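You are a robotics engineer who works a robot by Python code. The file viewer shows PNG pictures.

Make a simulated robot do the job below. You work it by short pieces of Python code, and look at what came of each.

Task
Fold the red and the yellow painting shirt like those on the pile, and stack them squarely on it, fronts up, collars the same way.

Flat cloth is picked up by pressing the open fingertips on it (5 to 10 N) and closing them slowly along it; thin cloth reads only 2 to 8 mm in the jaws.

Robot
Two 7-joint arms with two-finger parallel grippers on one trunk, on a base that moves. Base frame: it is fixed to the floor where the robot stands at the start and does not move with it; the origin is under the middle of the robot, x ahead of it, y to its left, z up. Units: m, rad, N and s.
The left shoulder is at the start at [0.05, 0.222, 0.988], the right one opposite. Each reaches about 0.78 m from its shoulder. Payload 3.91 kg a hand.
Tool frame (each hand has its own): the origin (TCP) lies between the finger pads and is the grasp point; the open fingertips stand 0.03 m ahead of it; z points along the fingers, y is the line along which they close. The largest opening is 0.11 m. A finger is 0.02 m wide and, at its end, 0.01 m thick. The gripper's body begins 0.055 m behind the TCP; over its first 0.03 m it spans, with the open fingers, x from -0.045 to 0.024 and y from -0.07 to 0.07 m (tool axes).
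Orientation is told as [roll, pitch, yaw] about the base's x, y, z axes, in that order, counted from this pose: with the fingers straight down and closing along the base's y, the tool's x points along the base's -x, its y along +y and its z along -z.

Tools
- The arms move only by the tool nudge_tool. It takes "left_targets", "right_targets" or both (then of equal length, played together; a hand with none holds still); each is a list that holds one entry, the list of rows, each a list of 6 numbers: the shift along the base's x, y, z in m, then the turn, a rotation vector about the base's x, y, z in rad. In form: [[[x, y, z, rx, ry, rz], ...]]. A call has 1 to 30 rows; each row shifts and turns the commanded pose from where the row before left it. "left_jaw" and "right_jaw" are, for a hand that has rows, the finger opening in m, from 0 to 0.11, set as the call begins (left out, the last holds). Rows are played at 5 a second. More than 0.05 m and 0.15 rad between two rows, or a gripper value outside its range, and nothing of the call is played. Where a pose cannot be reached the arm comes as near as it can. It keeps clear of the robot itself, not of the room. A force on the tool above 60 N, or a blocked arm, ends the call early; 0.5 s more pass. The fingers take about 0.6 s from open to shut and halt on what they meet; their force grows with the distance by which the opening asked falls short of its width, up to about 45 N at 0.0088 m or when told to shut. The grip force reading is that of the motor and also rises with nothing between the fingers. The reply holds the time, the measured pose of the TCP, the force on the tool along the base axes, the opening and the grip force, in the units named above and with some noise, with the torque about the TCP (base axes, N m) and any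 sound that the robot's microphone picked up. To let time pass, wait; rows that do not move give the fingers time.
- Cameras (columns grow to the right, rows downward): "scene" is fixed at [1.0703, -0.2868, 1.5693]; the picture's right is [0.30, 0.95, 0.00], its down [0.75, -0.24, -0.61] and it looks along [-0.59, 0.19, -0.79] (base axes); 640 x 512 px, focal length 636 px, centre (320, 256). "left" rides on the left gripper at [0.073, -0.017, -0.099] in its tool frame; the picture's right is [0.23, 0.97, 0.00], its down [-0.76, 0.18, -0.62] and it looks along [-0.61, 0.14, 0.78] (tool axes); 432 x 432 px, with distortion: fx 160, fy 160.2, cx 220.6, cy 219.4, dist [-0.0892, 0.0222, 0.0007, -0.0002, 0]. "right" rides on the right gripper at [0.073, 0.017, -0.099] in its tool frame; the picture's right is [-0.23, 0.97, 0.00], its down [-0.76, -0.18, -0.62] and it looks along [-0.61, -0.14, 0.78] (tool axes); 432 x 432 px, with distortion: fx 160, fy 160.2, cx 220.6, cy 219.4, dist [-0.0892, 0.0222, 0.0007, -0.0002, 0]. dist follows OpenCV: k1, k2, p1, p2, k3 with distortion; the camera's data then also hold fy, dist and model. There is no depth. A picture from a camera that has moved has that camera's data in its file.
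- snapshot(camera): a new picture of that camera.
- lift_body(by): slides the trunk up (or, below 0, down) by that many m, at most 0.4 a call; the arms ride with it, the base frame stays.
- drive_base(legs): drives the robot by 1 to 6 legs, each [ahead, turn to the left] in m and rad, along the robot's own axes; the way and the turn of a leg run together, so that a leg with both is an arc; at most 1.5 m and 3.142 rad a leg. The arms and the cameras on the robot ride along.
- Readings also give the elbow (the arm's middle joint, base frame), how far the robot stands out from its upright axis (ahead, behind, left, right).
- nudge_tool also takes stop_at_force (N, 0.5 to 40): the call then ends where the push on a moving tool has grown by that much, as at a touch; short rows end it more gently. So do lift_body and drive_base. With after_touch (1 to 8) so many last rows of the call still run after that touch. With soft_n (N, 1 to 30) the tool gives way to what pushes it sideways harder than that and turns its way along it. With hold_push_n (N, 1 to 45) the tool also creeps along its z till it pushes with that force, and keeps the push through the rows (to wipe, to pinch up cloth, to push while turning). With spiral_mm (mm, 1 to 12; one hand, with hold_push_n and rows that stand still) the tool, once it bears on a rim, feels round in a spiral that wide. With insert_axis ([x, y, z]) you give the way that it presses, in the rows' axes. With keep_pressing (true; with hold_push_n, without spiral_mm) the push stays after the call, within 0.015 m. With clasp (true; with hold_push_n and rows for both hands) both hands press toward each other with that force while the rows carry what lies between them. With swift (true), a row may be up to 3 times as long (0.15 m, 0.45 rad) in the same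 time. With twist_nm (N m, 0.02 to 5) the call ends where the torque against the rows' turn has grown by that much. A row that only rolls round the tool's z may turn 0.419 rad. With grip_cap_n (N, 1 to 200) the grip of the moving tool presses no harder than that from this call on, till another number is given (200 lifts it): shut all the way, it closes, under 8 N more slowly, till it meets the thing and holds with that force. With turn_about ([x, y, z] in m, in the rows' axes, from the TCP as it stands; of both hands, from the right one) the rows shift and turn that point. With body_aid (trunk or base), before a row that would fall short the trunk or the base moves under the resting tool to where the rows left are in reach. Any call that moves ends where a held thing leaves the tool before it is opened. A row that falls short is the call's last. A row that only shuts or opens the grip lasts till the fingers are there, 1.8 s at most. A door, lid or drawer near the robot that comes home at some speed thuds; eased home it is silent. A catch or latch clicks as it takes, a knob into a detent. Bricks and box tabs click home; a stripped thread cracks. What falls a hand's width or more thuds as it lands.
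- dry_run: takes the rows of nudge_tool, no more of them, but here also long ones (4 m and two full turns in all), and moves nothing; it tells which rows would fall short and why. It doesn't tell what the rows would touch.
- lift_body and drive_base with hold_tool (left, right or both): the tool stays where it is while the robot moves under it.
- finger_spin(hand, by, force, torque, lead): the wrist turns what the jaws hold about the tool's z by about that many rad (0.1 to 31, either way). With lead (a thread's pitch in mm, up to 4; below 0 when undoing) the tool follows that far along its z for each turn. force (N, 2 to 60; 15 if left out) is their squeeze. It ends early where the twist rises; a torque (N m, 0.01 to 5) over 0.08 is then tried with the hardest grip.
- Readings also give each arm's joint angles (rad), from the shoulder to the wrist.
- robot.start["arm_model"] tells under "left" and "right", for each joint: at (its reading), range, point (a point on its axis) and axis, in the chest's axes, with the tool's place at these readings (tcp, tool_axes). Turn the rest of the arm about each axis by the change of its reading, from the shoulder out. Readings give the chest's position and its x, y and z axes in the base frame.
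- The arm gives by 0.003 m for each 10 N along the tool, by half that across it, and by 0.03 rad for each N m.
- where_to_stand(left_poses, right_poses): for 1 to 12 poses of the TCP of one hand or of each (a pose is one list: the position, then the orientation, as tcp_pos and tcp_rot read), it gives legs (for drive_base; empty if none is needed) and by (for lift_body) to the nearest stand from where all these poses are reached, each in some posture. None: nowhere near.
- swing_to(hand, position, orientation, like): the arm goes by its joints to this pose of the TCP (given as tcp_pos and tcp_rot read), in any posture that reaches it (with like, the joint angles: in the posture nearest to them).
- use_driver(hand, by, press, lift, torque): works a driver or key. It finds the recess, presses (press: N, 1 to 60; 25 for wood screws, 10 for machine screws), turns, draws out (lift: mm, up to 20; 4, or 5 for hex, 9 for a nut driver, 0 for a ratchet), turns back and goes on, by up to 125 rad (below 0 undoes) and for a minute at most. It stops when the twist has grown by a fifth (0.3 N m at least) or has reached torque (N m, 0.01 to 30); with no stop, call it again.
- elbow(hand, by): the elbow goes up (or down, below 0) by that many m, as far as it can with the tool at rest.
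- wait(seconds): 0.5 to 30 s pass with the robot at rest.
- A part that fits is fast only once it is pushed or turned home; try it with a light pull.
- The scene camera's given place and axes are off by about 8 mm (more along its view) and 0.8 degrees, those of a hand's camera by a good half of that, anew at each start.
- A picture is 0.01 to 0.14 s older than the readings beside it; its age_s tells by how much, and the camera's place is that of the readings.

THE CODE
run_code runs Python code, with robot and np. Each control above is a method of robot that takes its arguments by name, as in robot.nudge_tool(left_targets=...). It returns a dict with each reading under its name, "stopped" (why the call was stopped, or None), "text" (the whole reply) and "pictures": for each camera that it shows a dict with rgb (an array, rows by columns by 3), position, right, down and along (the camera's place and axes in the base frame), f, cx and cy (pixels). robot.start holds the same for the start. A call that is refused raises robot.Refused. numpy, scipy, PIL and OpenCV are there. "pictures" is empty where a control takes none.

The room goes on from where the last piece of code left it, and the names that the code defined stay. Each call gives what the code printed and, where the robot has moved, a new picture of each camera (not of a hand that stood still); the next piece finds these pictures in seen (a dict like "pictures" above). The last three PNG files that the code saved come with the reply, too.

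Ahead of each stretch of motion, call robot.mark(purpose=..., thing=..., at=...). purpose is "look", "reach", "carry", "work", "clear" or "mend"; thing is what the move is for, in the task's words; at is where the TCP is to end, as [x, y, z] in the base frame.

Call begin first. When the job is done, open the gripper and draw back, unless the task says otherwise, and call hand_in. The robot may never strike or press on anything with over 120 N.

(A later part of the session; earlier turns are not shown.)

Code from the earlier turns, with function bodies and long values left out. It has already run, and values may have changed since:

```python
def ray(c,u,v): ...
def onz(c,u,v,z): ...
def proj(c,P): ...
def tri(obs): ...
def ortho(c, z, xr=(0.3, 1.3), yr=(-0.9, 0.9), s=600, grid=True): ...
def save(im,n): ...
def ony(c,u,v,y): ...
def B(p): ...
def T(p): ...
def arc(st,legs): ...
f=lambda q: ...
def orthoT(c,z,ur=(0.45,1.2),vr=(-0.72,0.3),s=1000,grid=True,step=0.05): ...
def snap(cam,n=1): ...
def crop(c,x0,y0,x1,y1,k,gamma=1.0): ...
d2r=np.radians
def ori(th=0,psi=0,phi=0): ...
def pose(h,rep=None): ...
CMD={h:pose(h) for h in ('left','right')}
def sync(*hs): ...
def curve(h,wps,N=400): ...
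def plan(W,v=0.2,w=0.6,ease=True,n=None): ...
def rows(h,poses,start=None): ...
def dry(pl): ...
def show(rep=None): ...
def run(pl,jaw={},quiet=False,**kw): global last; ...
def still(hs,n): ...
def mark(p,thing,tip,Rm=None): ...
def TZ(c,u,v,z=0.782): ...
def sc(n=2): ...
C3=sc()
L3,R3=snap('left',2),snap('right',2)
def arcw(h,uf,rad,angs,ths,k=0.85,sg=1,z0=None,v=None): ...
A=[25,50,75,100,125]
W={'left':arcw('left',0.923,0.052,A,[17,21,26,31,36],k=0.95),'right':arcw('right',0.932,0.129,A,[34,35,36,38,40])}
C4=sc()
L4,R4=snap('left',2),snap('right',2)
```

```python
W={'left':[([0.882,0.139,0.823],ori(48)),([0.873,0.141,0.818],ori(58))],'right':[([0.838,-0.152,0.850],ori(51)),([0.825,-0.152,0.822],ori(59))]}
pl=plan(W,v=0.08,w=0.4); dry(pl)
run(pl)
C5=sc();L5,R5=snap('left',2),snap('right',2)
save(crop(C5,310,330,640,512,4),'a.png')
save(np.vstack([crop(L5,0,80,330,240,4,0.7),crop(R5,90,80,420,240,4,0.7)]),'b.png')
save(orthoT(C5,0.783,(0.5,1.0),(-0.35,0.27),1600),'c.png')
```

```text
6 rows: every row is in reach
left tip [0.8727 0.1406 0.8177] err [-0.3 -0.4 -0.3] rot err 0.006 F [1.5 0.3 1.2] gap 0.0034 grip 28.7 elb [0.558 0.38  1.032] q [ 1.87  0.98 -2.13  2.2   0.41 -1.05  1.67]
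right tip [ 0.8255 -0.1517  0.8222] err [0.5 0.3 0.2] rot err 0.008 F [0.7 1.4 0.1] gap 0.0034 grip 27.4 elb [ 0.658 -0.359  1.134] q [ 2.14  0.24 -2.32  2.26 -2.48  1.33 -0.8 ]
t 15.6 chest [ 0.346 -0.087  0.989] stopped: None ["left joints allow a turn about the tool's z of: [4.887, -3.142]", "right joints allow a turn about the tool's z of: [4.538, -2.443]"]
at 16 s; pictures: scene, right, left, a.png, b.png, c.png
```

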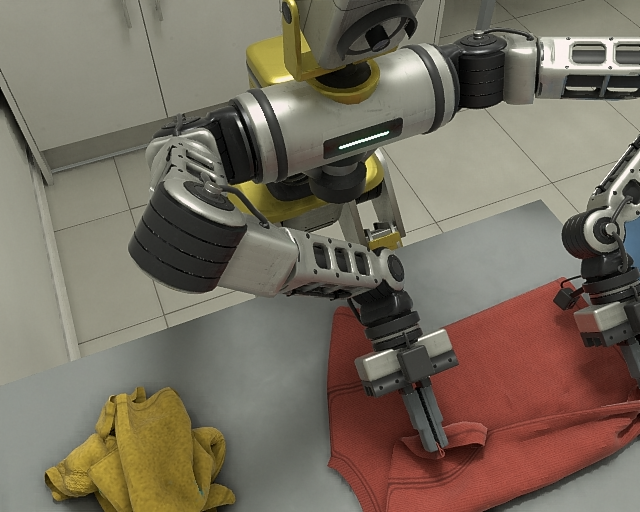

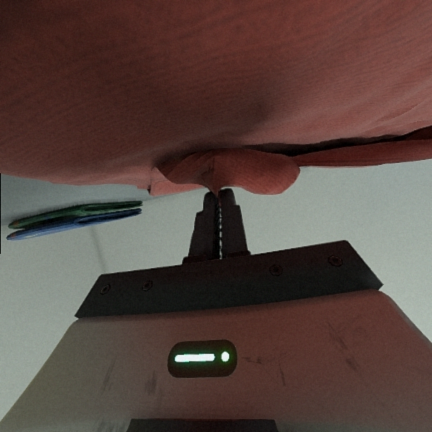

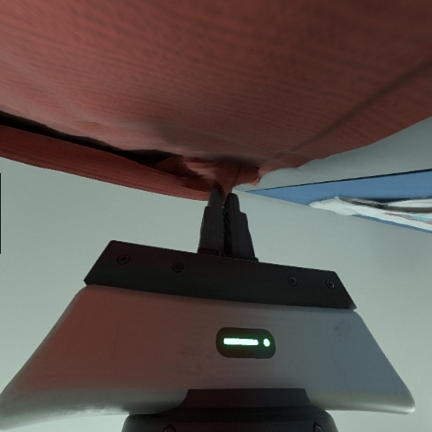

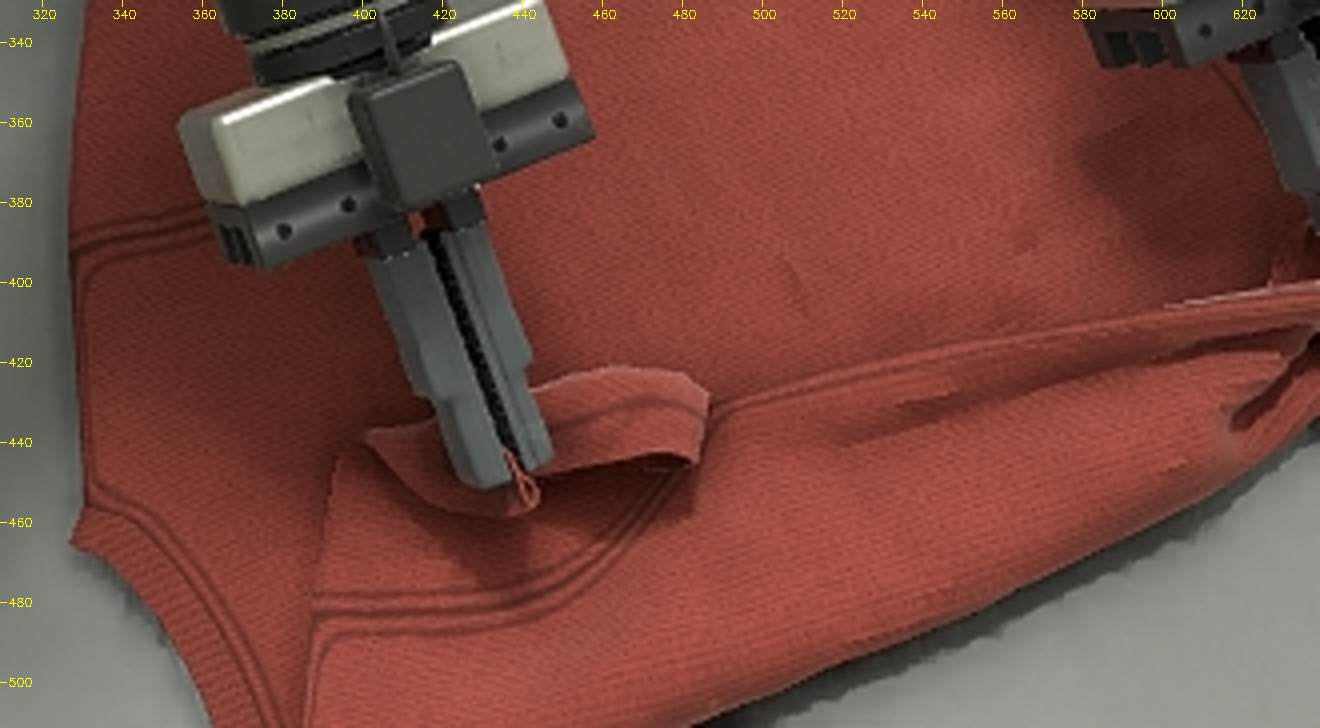

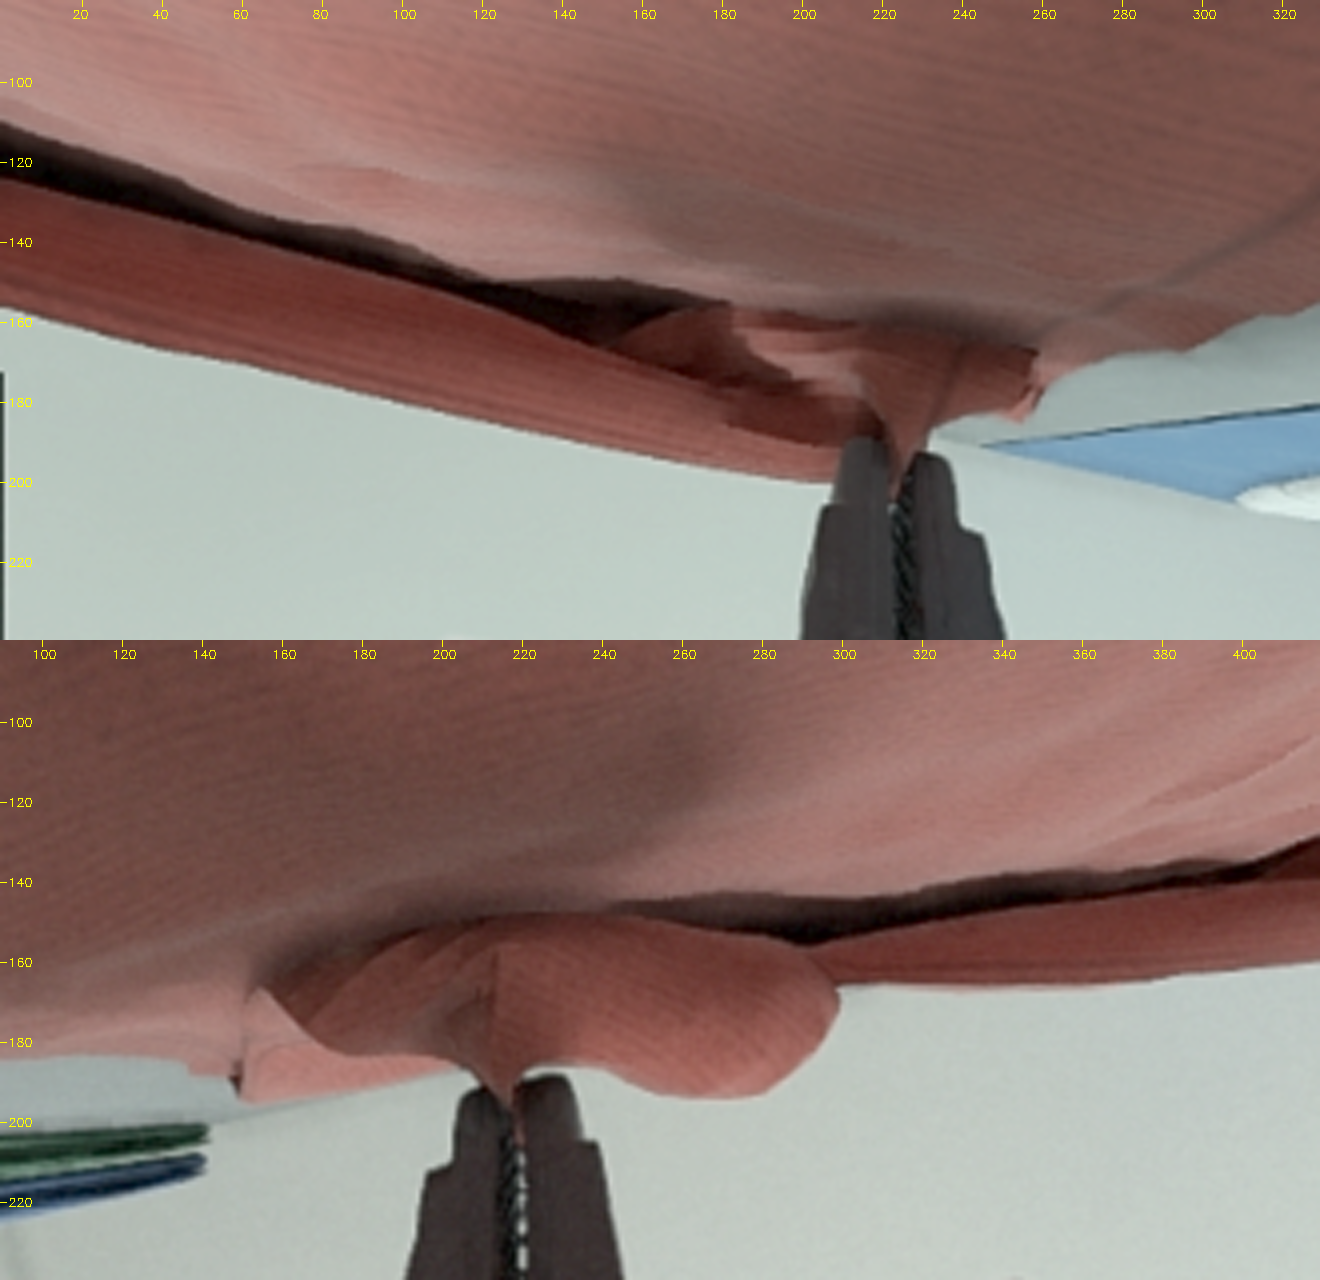

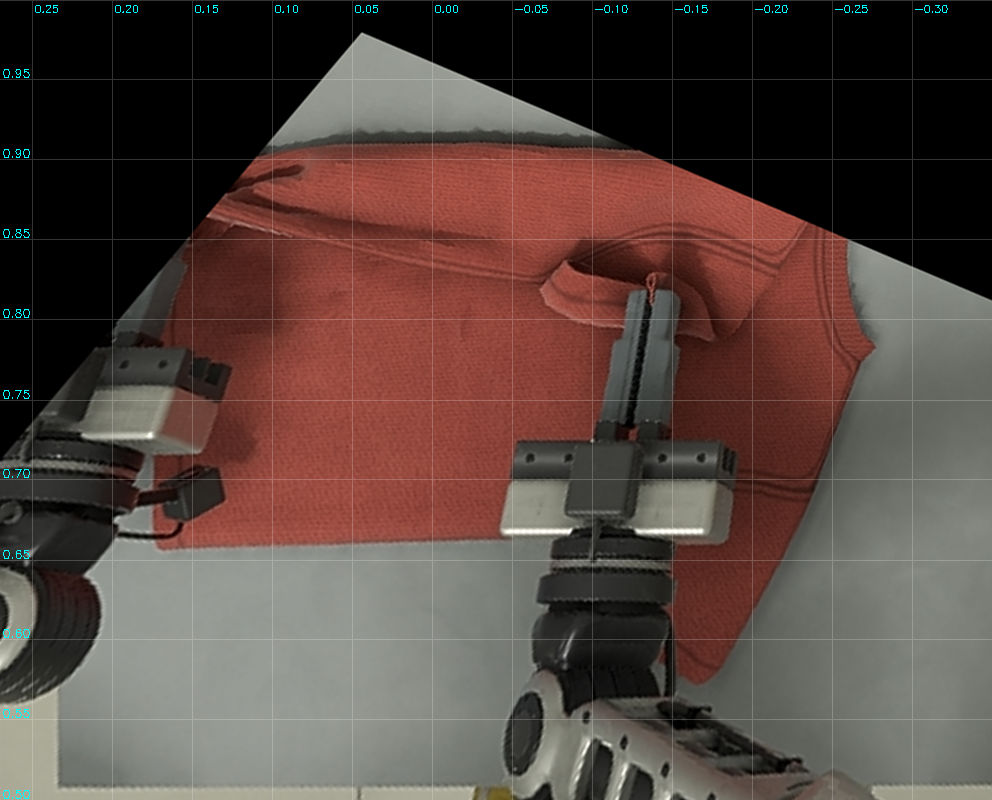

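```python
W={'right':[([0.848,-0.152,0.858],ori(59)),([0.882,-0.152,0.868],ori(59)),([0.872,-0.152,0.845],ori(60)),([0.858,-0.152,0.826],ori(61))]}
run(plan(W,v=0.08,w=0.4))
def look3(hands=('left','right')):
    global Cn,Ln,Rn
    Cn=sc();Ln,Rn=snap('left',2),snap('right',2)
    save(crop(Cn,310,330,640,512,4),'a.png')
    save(np.vstack([crop(Ln,0,80,330,240,4,0.7),crop(Rn,90,80,420,240,4,0.7)]),'b.png')
    save(orthoT(Cn,0.783,(0.5,1.0),(-0.35,0.27),1600),'c.png')
look3()
```

```text
left tip [0.8729 0.1407 0.8177] err [-0.1 -0.3 -0.3] rot err 0.006 F [1.5 0.5 1.2] gap 0.0034 grip 29.2 elb [0.557 0.379 1.032] q [ 1.88  0.98 -2.13  2.2   0.41 -1.05  1.67]
right tip [ 0.8584 -0.1519  0.8258] err [ 0.4  0.1 -0.2] rot err 0.007 F [2.5 1.5 0.5] gap 0.0034 grip 27.1 elb [ 0.66  -0.361  1.129] q [ 2.12  0.25 -2.34  2.16 -2.52  1.27 -0.85]
t 17.7 chest [ 0.346 -0.087  0.988] stopped: None ["right joints allow a turn about the tool's z of: [4.538, -2.443]"]
at 18 s; pictures: scene, right, a.png, b.png, c.png
```

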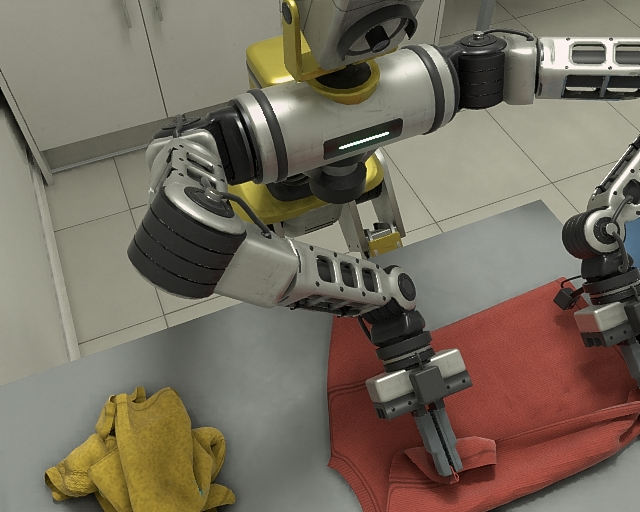

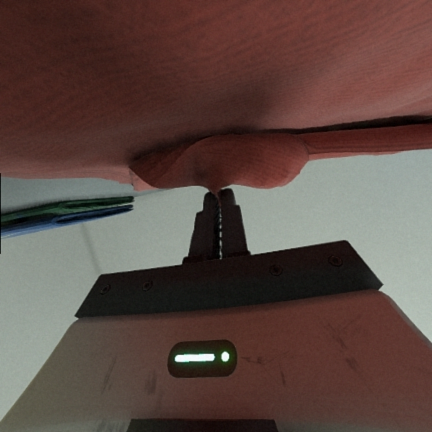

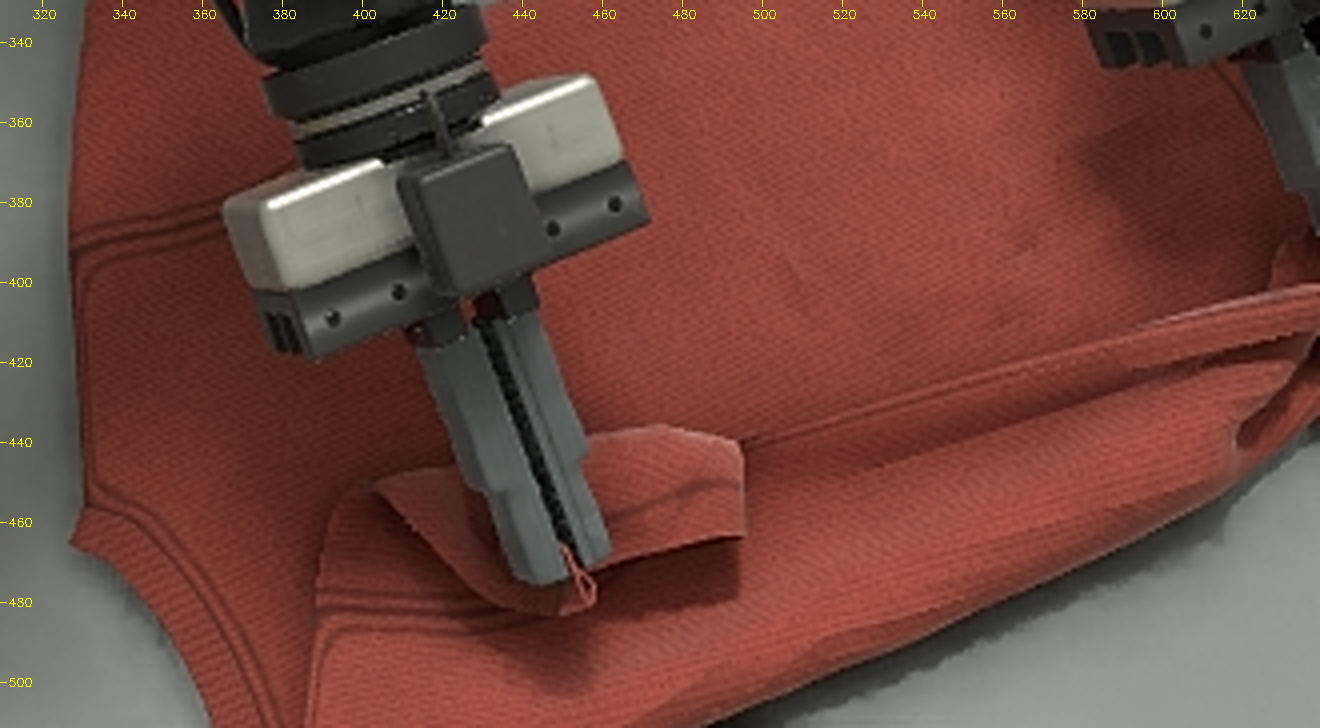

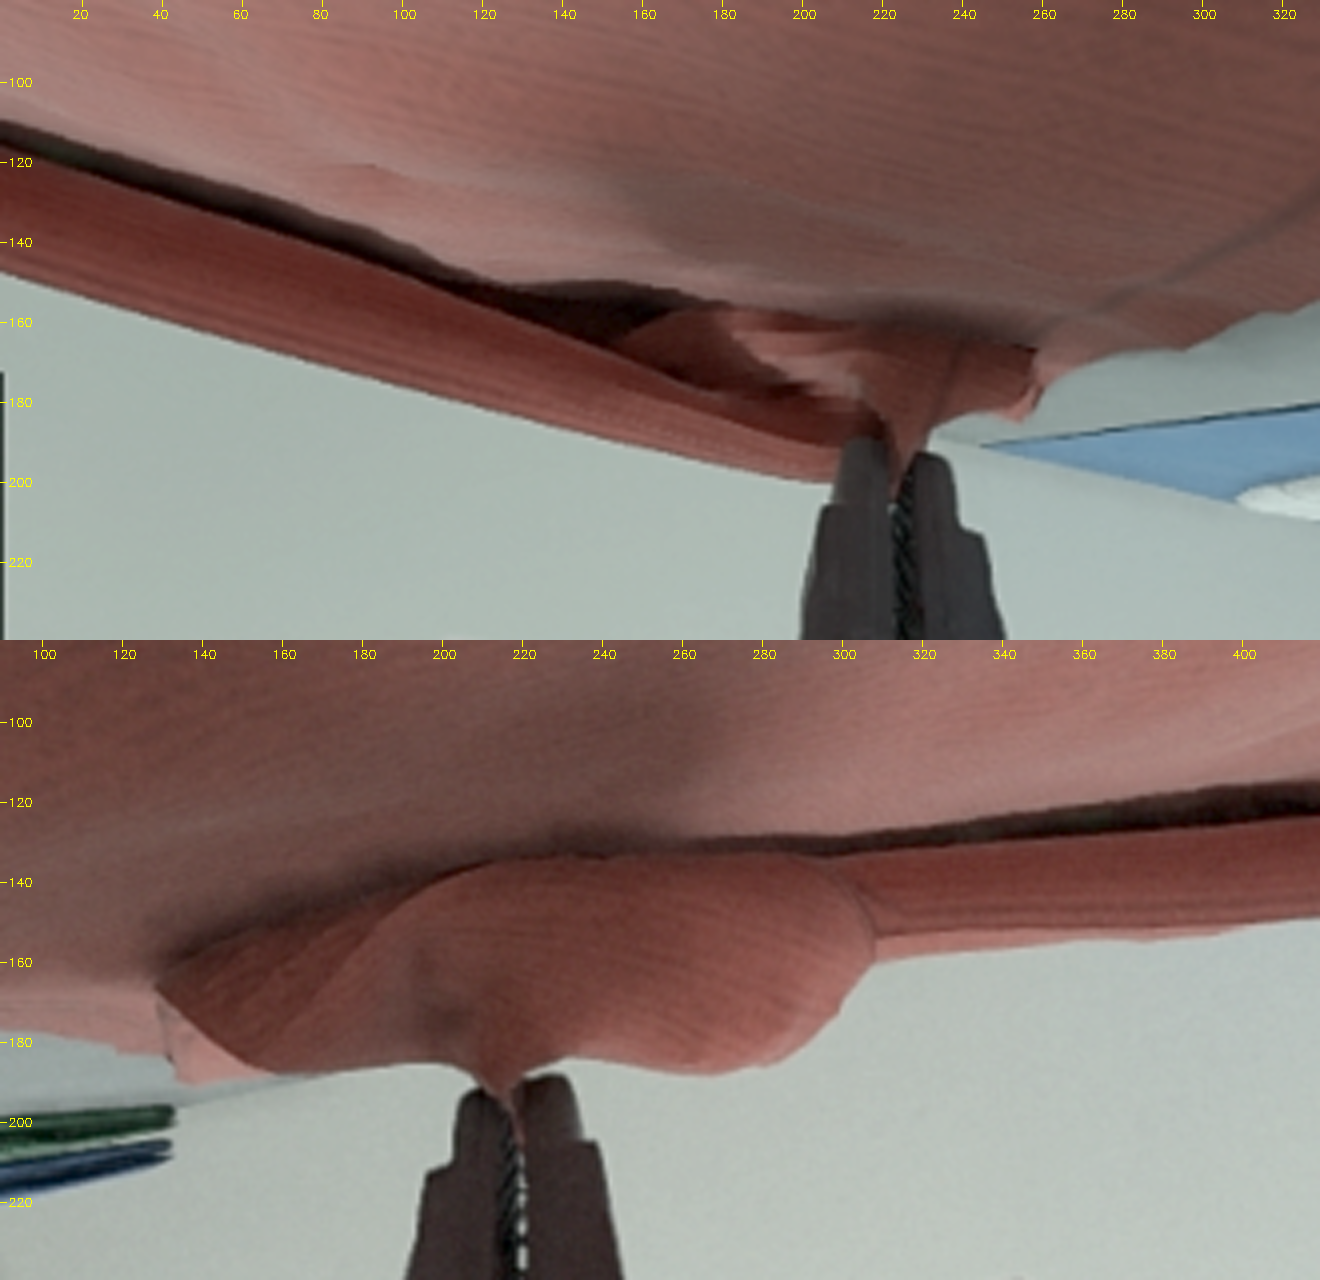

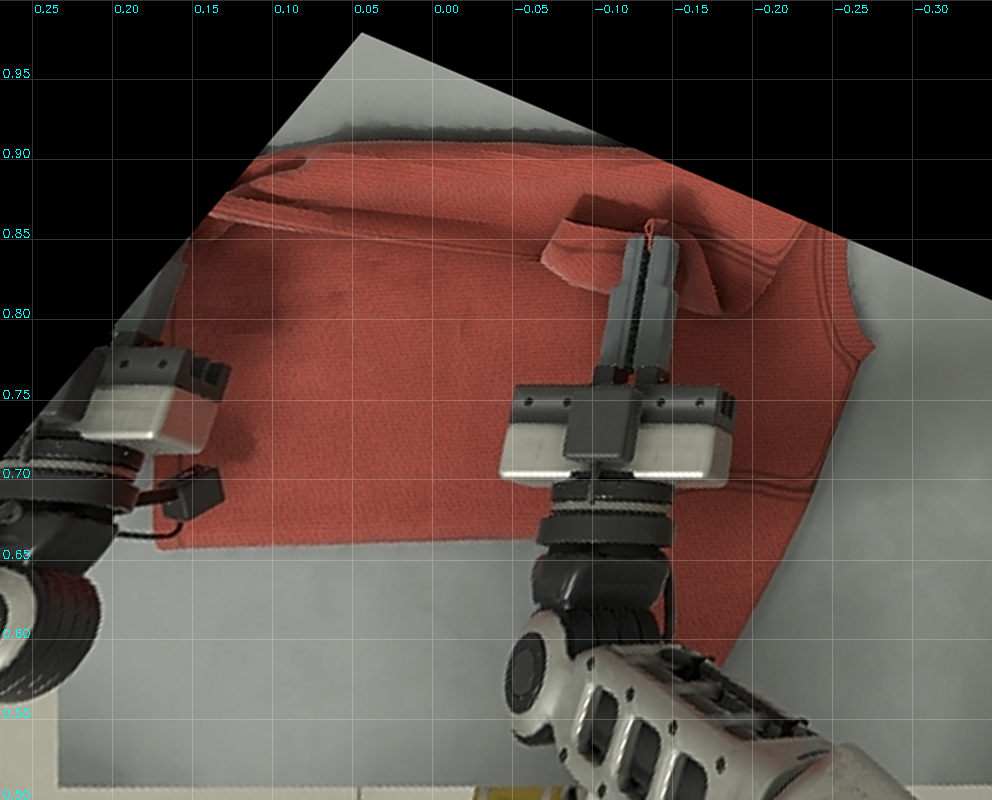

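```python
run(plan({'right':[([0.842,-0.152,0.828],ori(62)),([0.824,-0.152,0.824],ori(62))]},v=0.08),quiet=True)
mark('clear','red painting shirt',[0.76,-0.155,0.88],ori(45))
pl=plan({'left':[([0.862,0.141,0.821],ori(58)),([0.835,0.143,0.835],ori(55)),([0.80,0.146,0.88],ori(42))],'right':[([0.812,-0.152,0.826],ori(62)),([0.785,-0.152,0.835],ori(57)),([0.755,-0.155,0.88],ori(42))]},v=0.1)
pl={h:[CMD[h]]+pl[h] for h in pl}
run(pl,jaw={'left':0.04,'right':0.04})
look3()
```

```text
left tip [0.7995 0.1459 0.8794] err [-0.5 -0.1 -0.6] rot err 0.002 F [ 1.5 -0.9  0.6] gap 0.0406 grip 0.0 elb [0.511 0.396 1.07 ] q [ 2.2   1.1  -2.04  2.33  1.13 -1.19  1.31]
right tip [ 0.7553 -0.1545  0.88  ] err [0.3 0.5 0. ] rot err 0.005 F [ 0.6  0.7 -1.7] gap 0.0406 grip 0.0 elb [ 0.606 -0.407  1.182] q [ 2.37  0.42 -2.06  2.35 -1.87  1.22 -1.14]
t 21.1 chest [ 0.346 -0.087  0.989] stopped: None ["left joints allow a turn about the tool's z of: [4.363, -1.745]", "right joints allow a turn about the tool's z of: [4.538, -1.92]"]
at 21 s; pictures: scene, right, left, a.png, b.png, c.png
```

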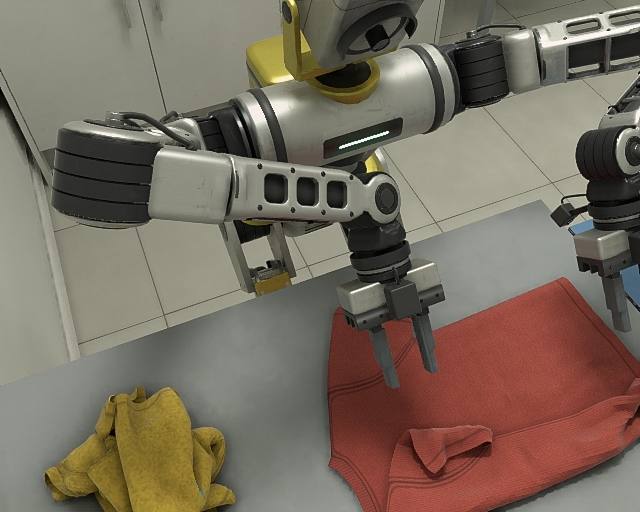

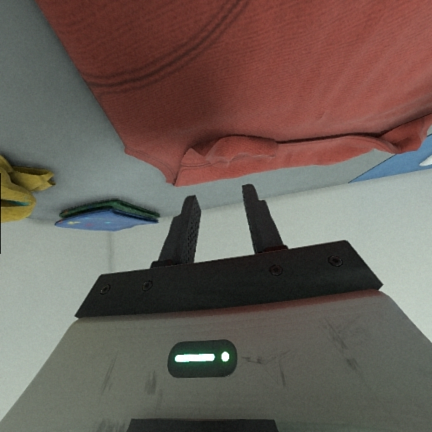

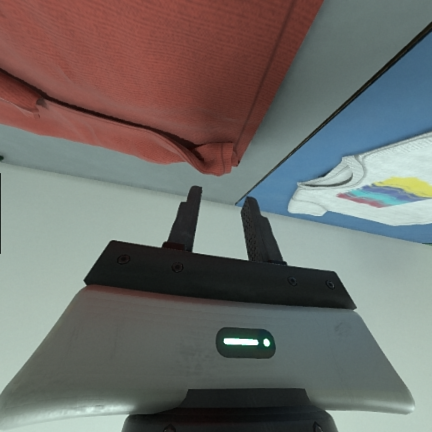

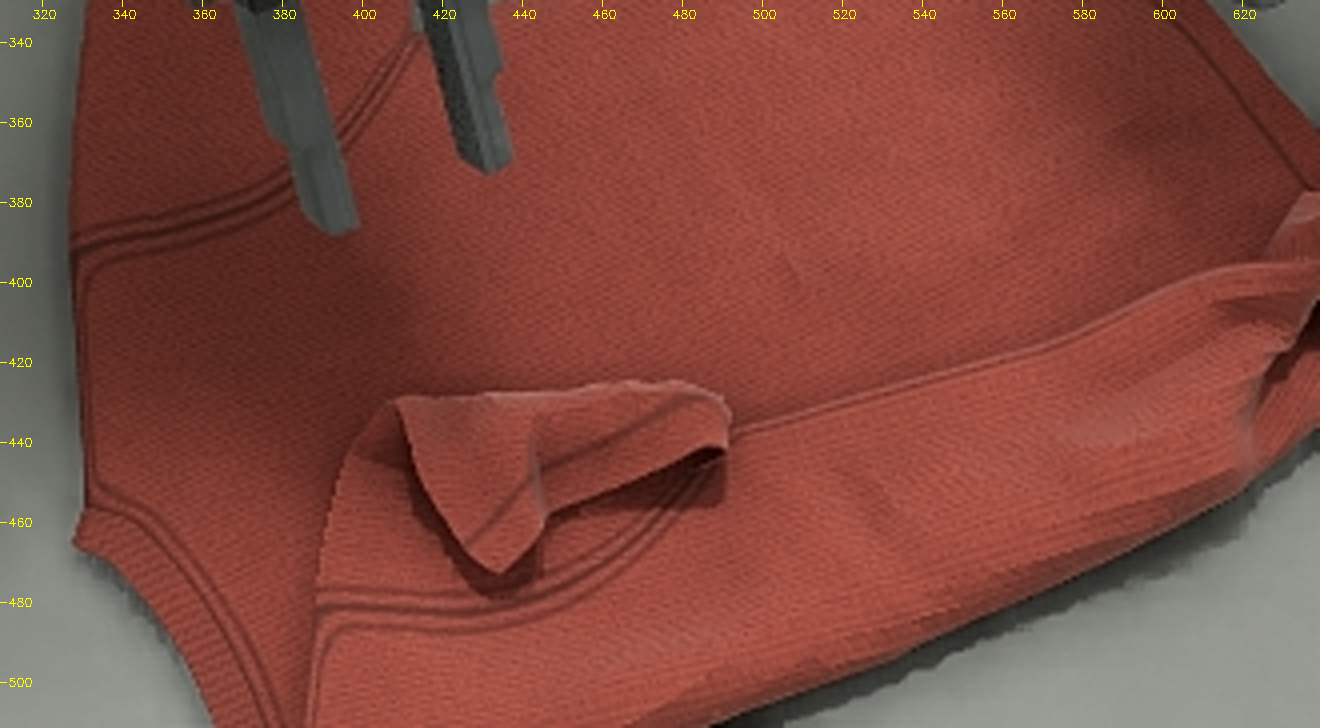

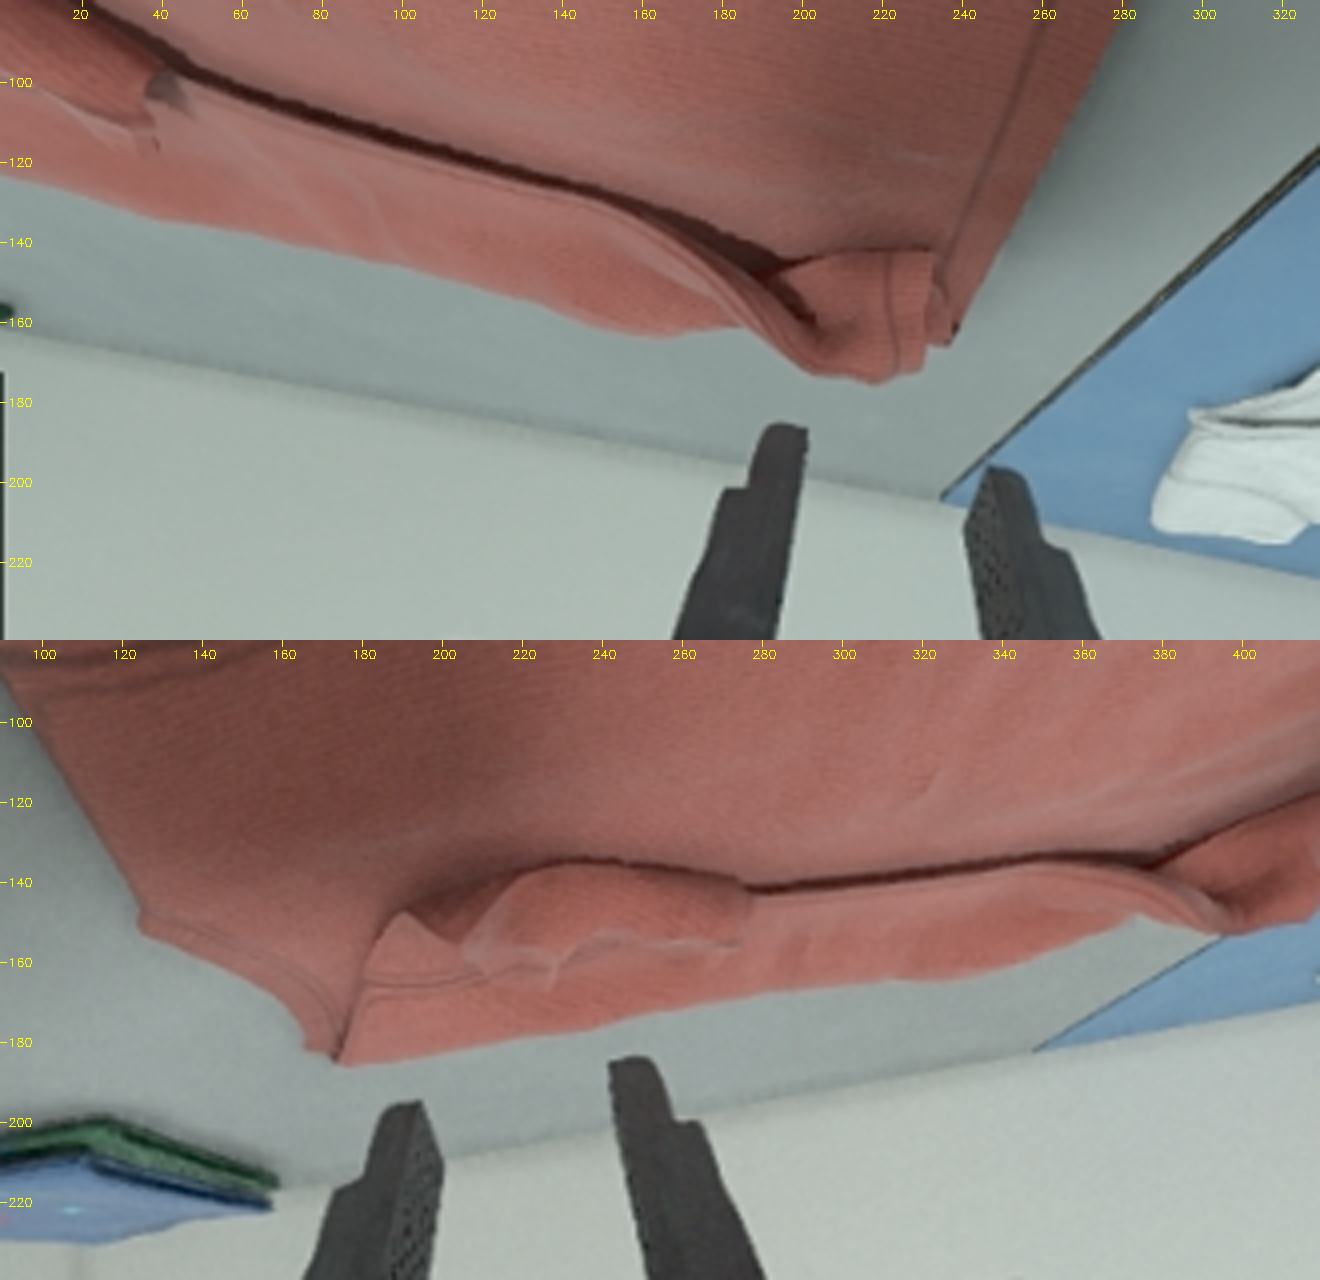

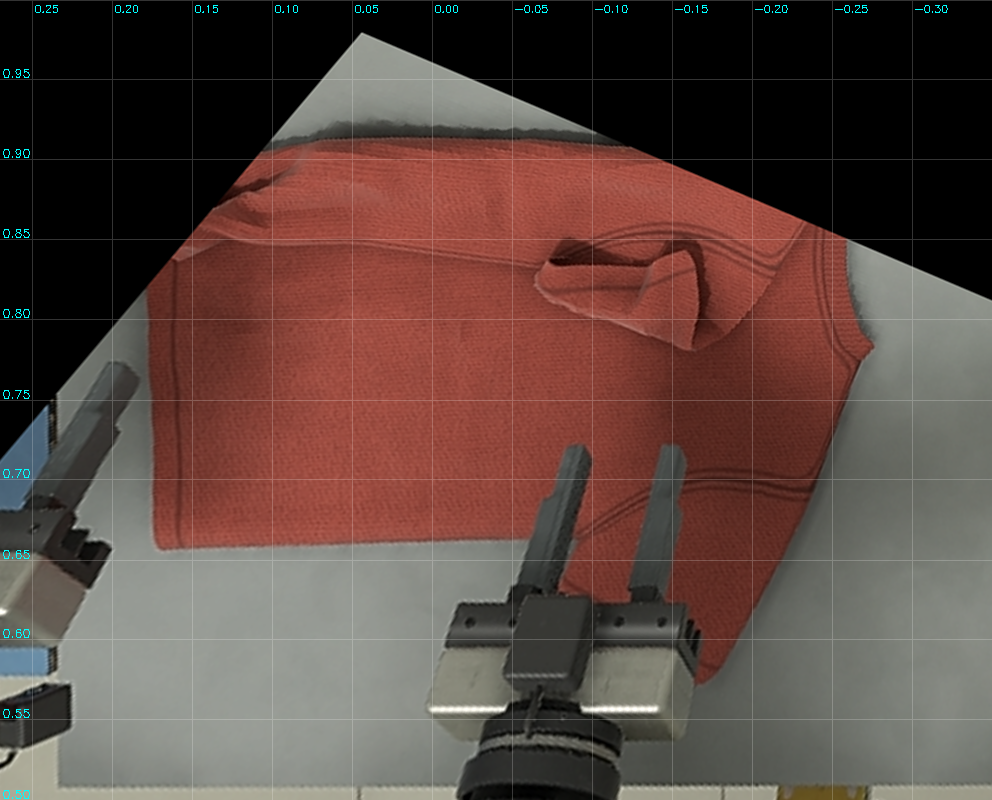

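```python
Ln,Rn=snap('left',6),snap('right',6);Cn=sc(4)
save(np.hstack([crop(Ln,140,110,260,195,7,0.8),crop(Rn,342,100,432,185,7,0.8)]),'a.png')
save(np.hstack([orthoT(Ln,0.785,(0.76,1.0),(-0.02,0.22),2500,step=0.02),orthoT(Rn,0.785,(0.76,1.0),(-0.30,-0.02),2500,step=0.02)]),'b.png')
save(crop(Cn,560,350,640,480,7),'c.png')
def tt(*o):
    p,e=tri(list(o)); return T(p).round(4),e
print('sleeve tip',tt((Cn,435,472),(Rn,211,159)))
print('cuff mid',tt((Cn,445,461),(Rn,227,166)))
print('cuff low',tt((Cn,491,441),(Rn,274,155)))
print('top edge turn',tt((Cn,408,429),(Rn,190,147)))
```

```text
sleeve tip (array([ 0.8436, -0.1646,  0.79  ]), [0.0052, 0.0052])
cuff mid (array([ 0.8419, -0.1467,  0.807 ]), [0.0, 0.0])
cuff low (array([ 0.8413, -0.0778,  0.8049]), [0.0029, 0.0029])
top edge turn (array([ 0.7847, -0.1761,  0.8043]), [0.0083, 0.0083])
at 21 s; pictures: a.png, b.png, c.png
```

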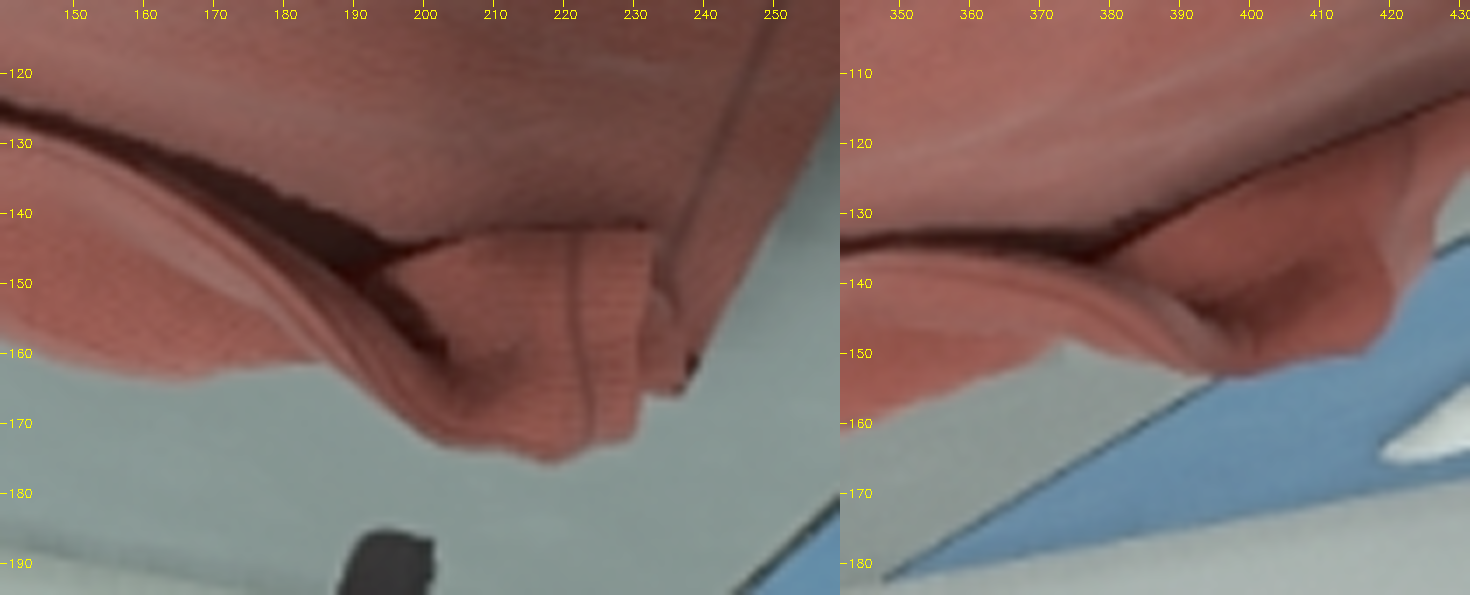

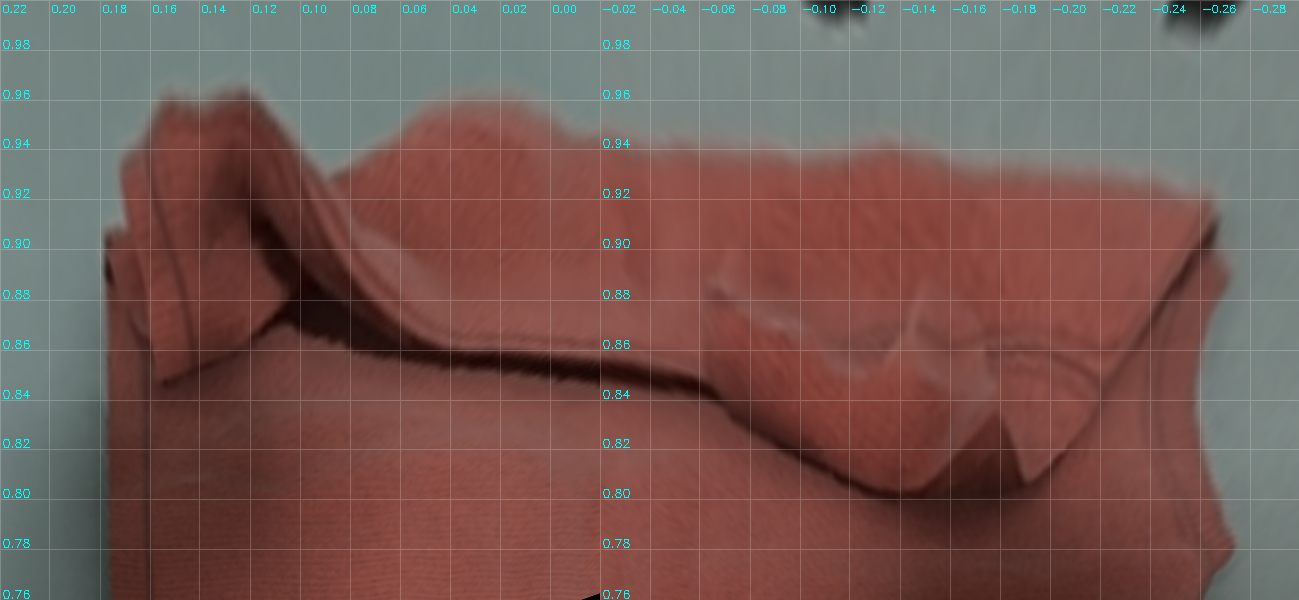

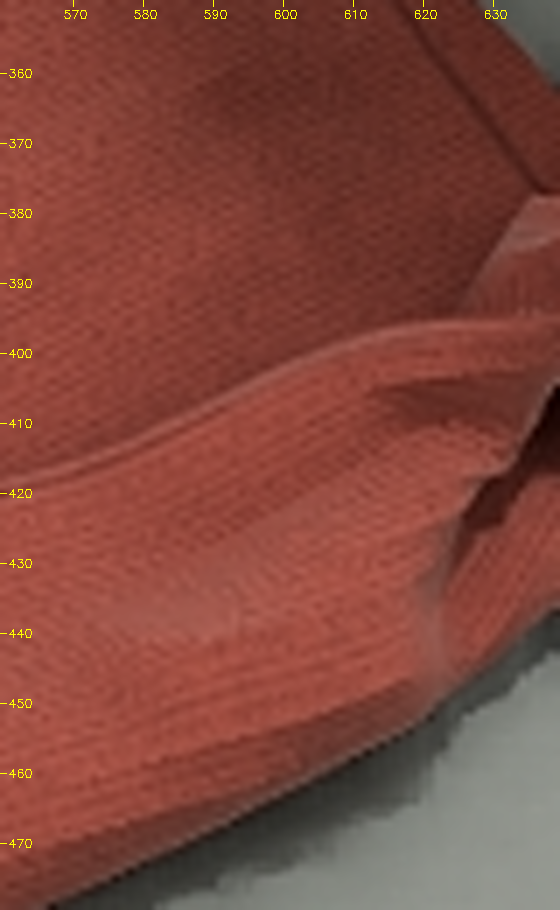

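```python
mark('mend','red painting shirt',[0.74,-0.135,0.79],ori(12))
pl=plan({'left':[([0.885,0.146,0.86],ori(20)),([0.918,0.146,0.825],ori(12)),([0.915,0.146,0.801],ori(12))],
         'right':[([0.835,-0.135,0.855],ori(20)),([0.868,-0.13,0.825],ori(12)),([0.866,-0.13,0.799],ori(12))]},v=0.15,w=0.7)
run(pl,jaw={'left':0.016,'right':0.035})
look3()
```

```text
left tip [0.9145 0.1453 0.8007] err [-0.5 -0.7 -0.3] rot err 0.004 F [1.4 1.5 1.5] gap 0.0156 grip 0.0 elb [0.628 0.3   1.064] q [ 1.9   0.62 -2.02  1.37  1.76 -1.21  0.67]
right tip [ 0.8662 -0.1294  0.7985] err [ 0.2  0.6 -0.5] rot err 0.007 F [-1.3  0.8  0.3] gap 0.0356 grip 0.0 elb [ 0.676 -0.367  1.092] q [ 1.96  0.28 -2.04  1.51 -1.36  1.18 -1.97]
t 23.0 chest [ 0.346 -0.087  0.99 ] stopped: None ["left joints allow a turn about the tool's z of: [3.665, -2.443]", "right joints allow a turn about the tool's z of: [5.236, -1.047]"]
at 23 s; pictures: scene, right, left, a.png, b.png, c.png
```

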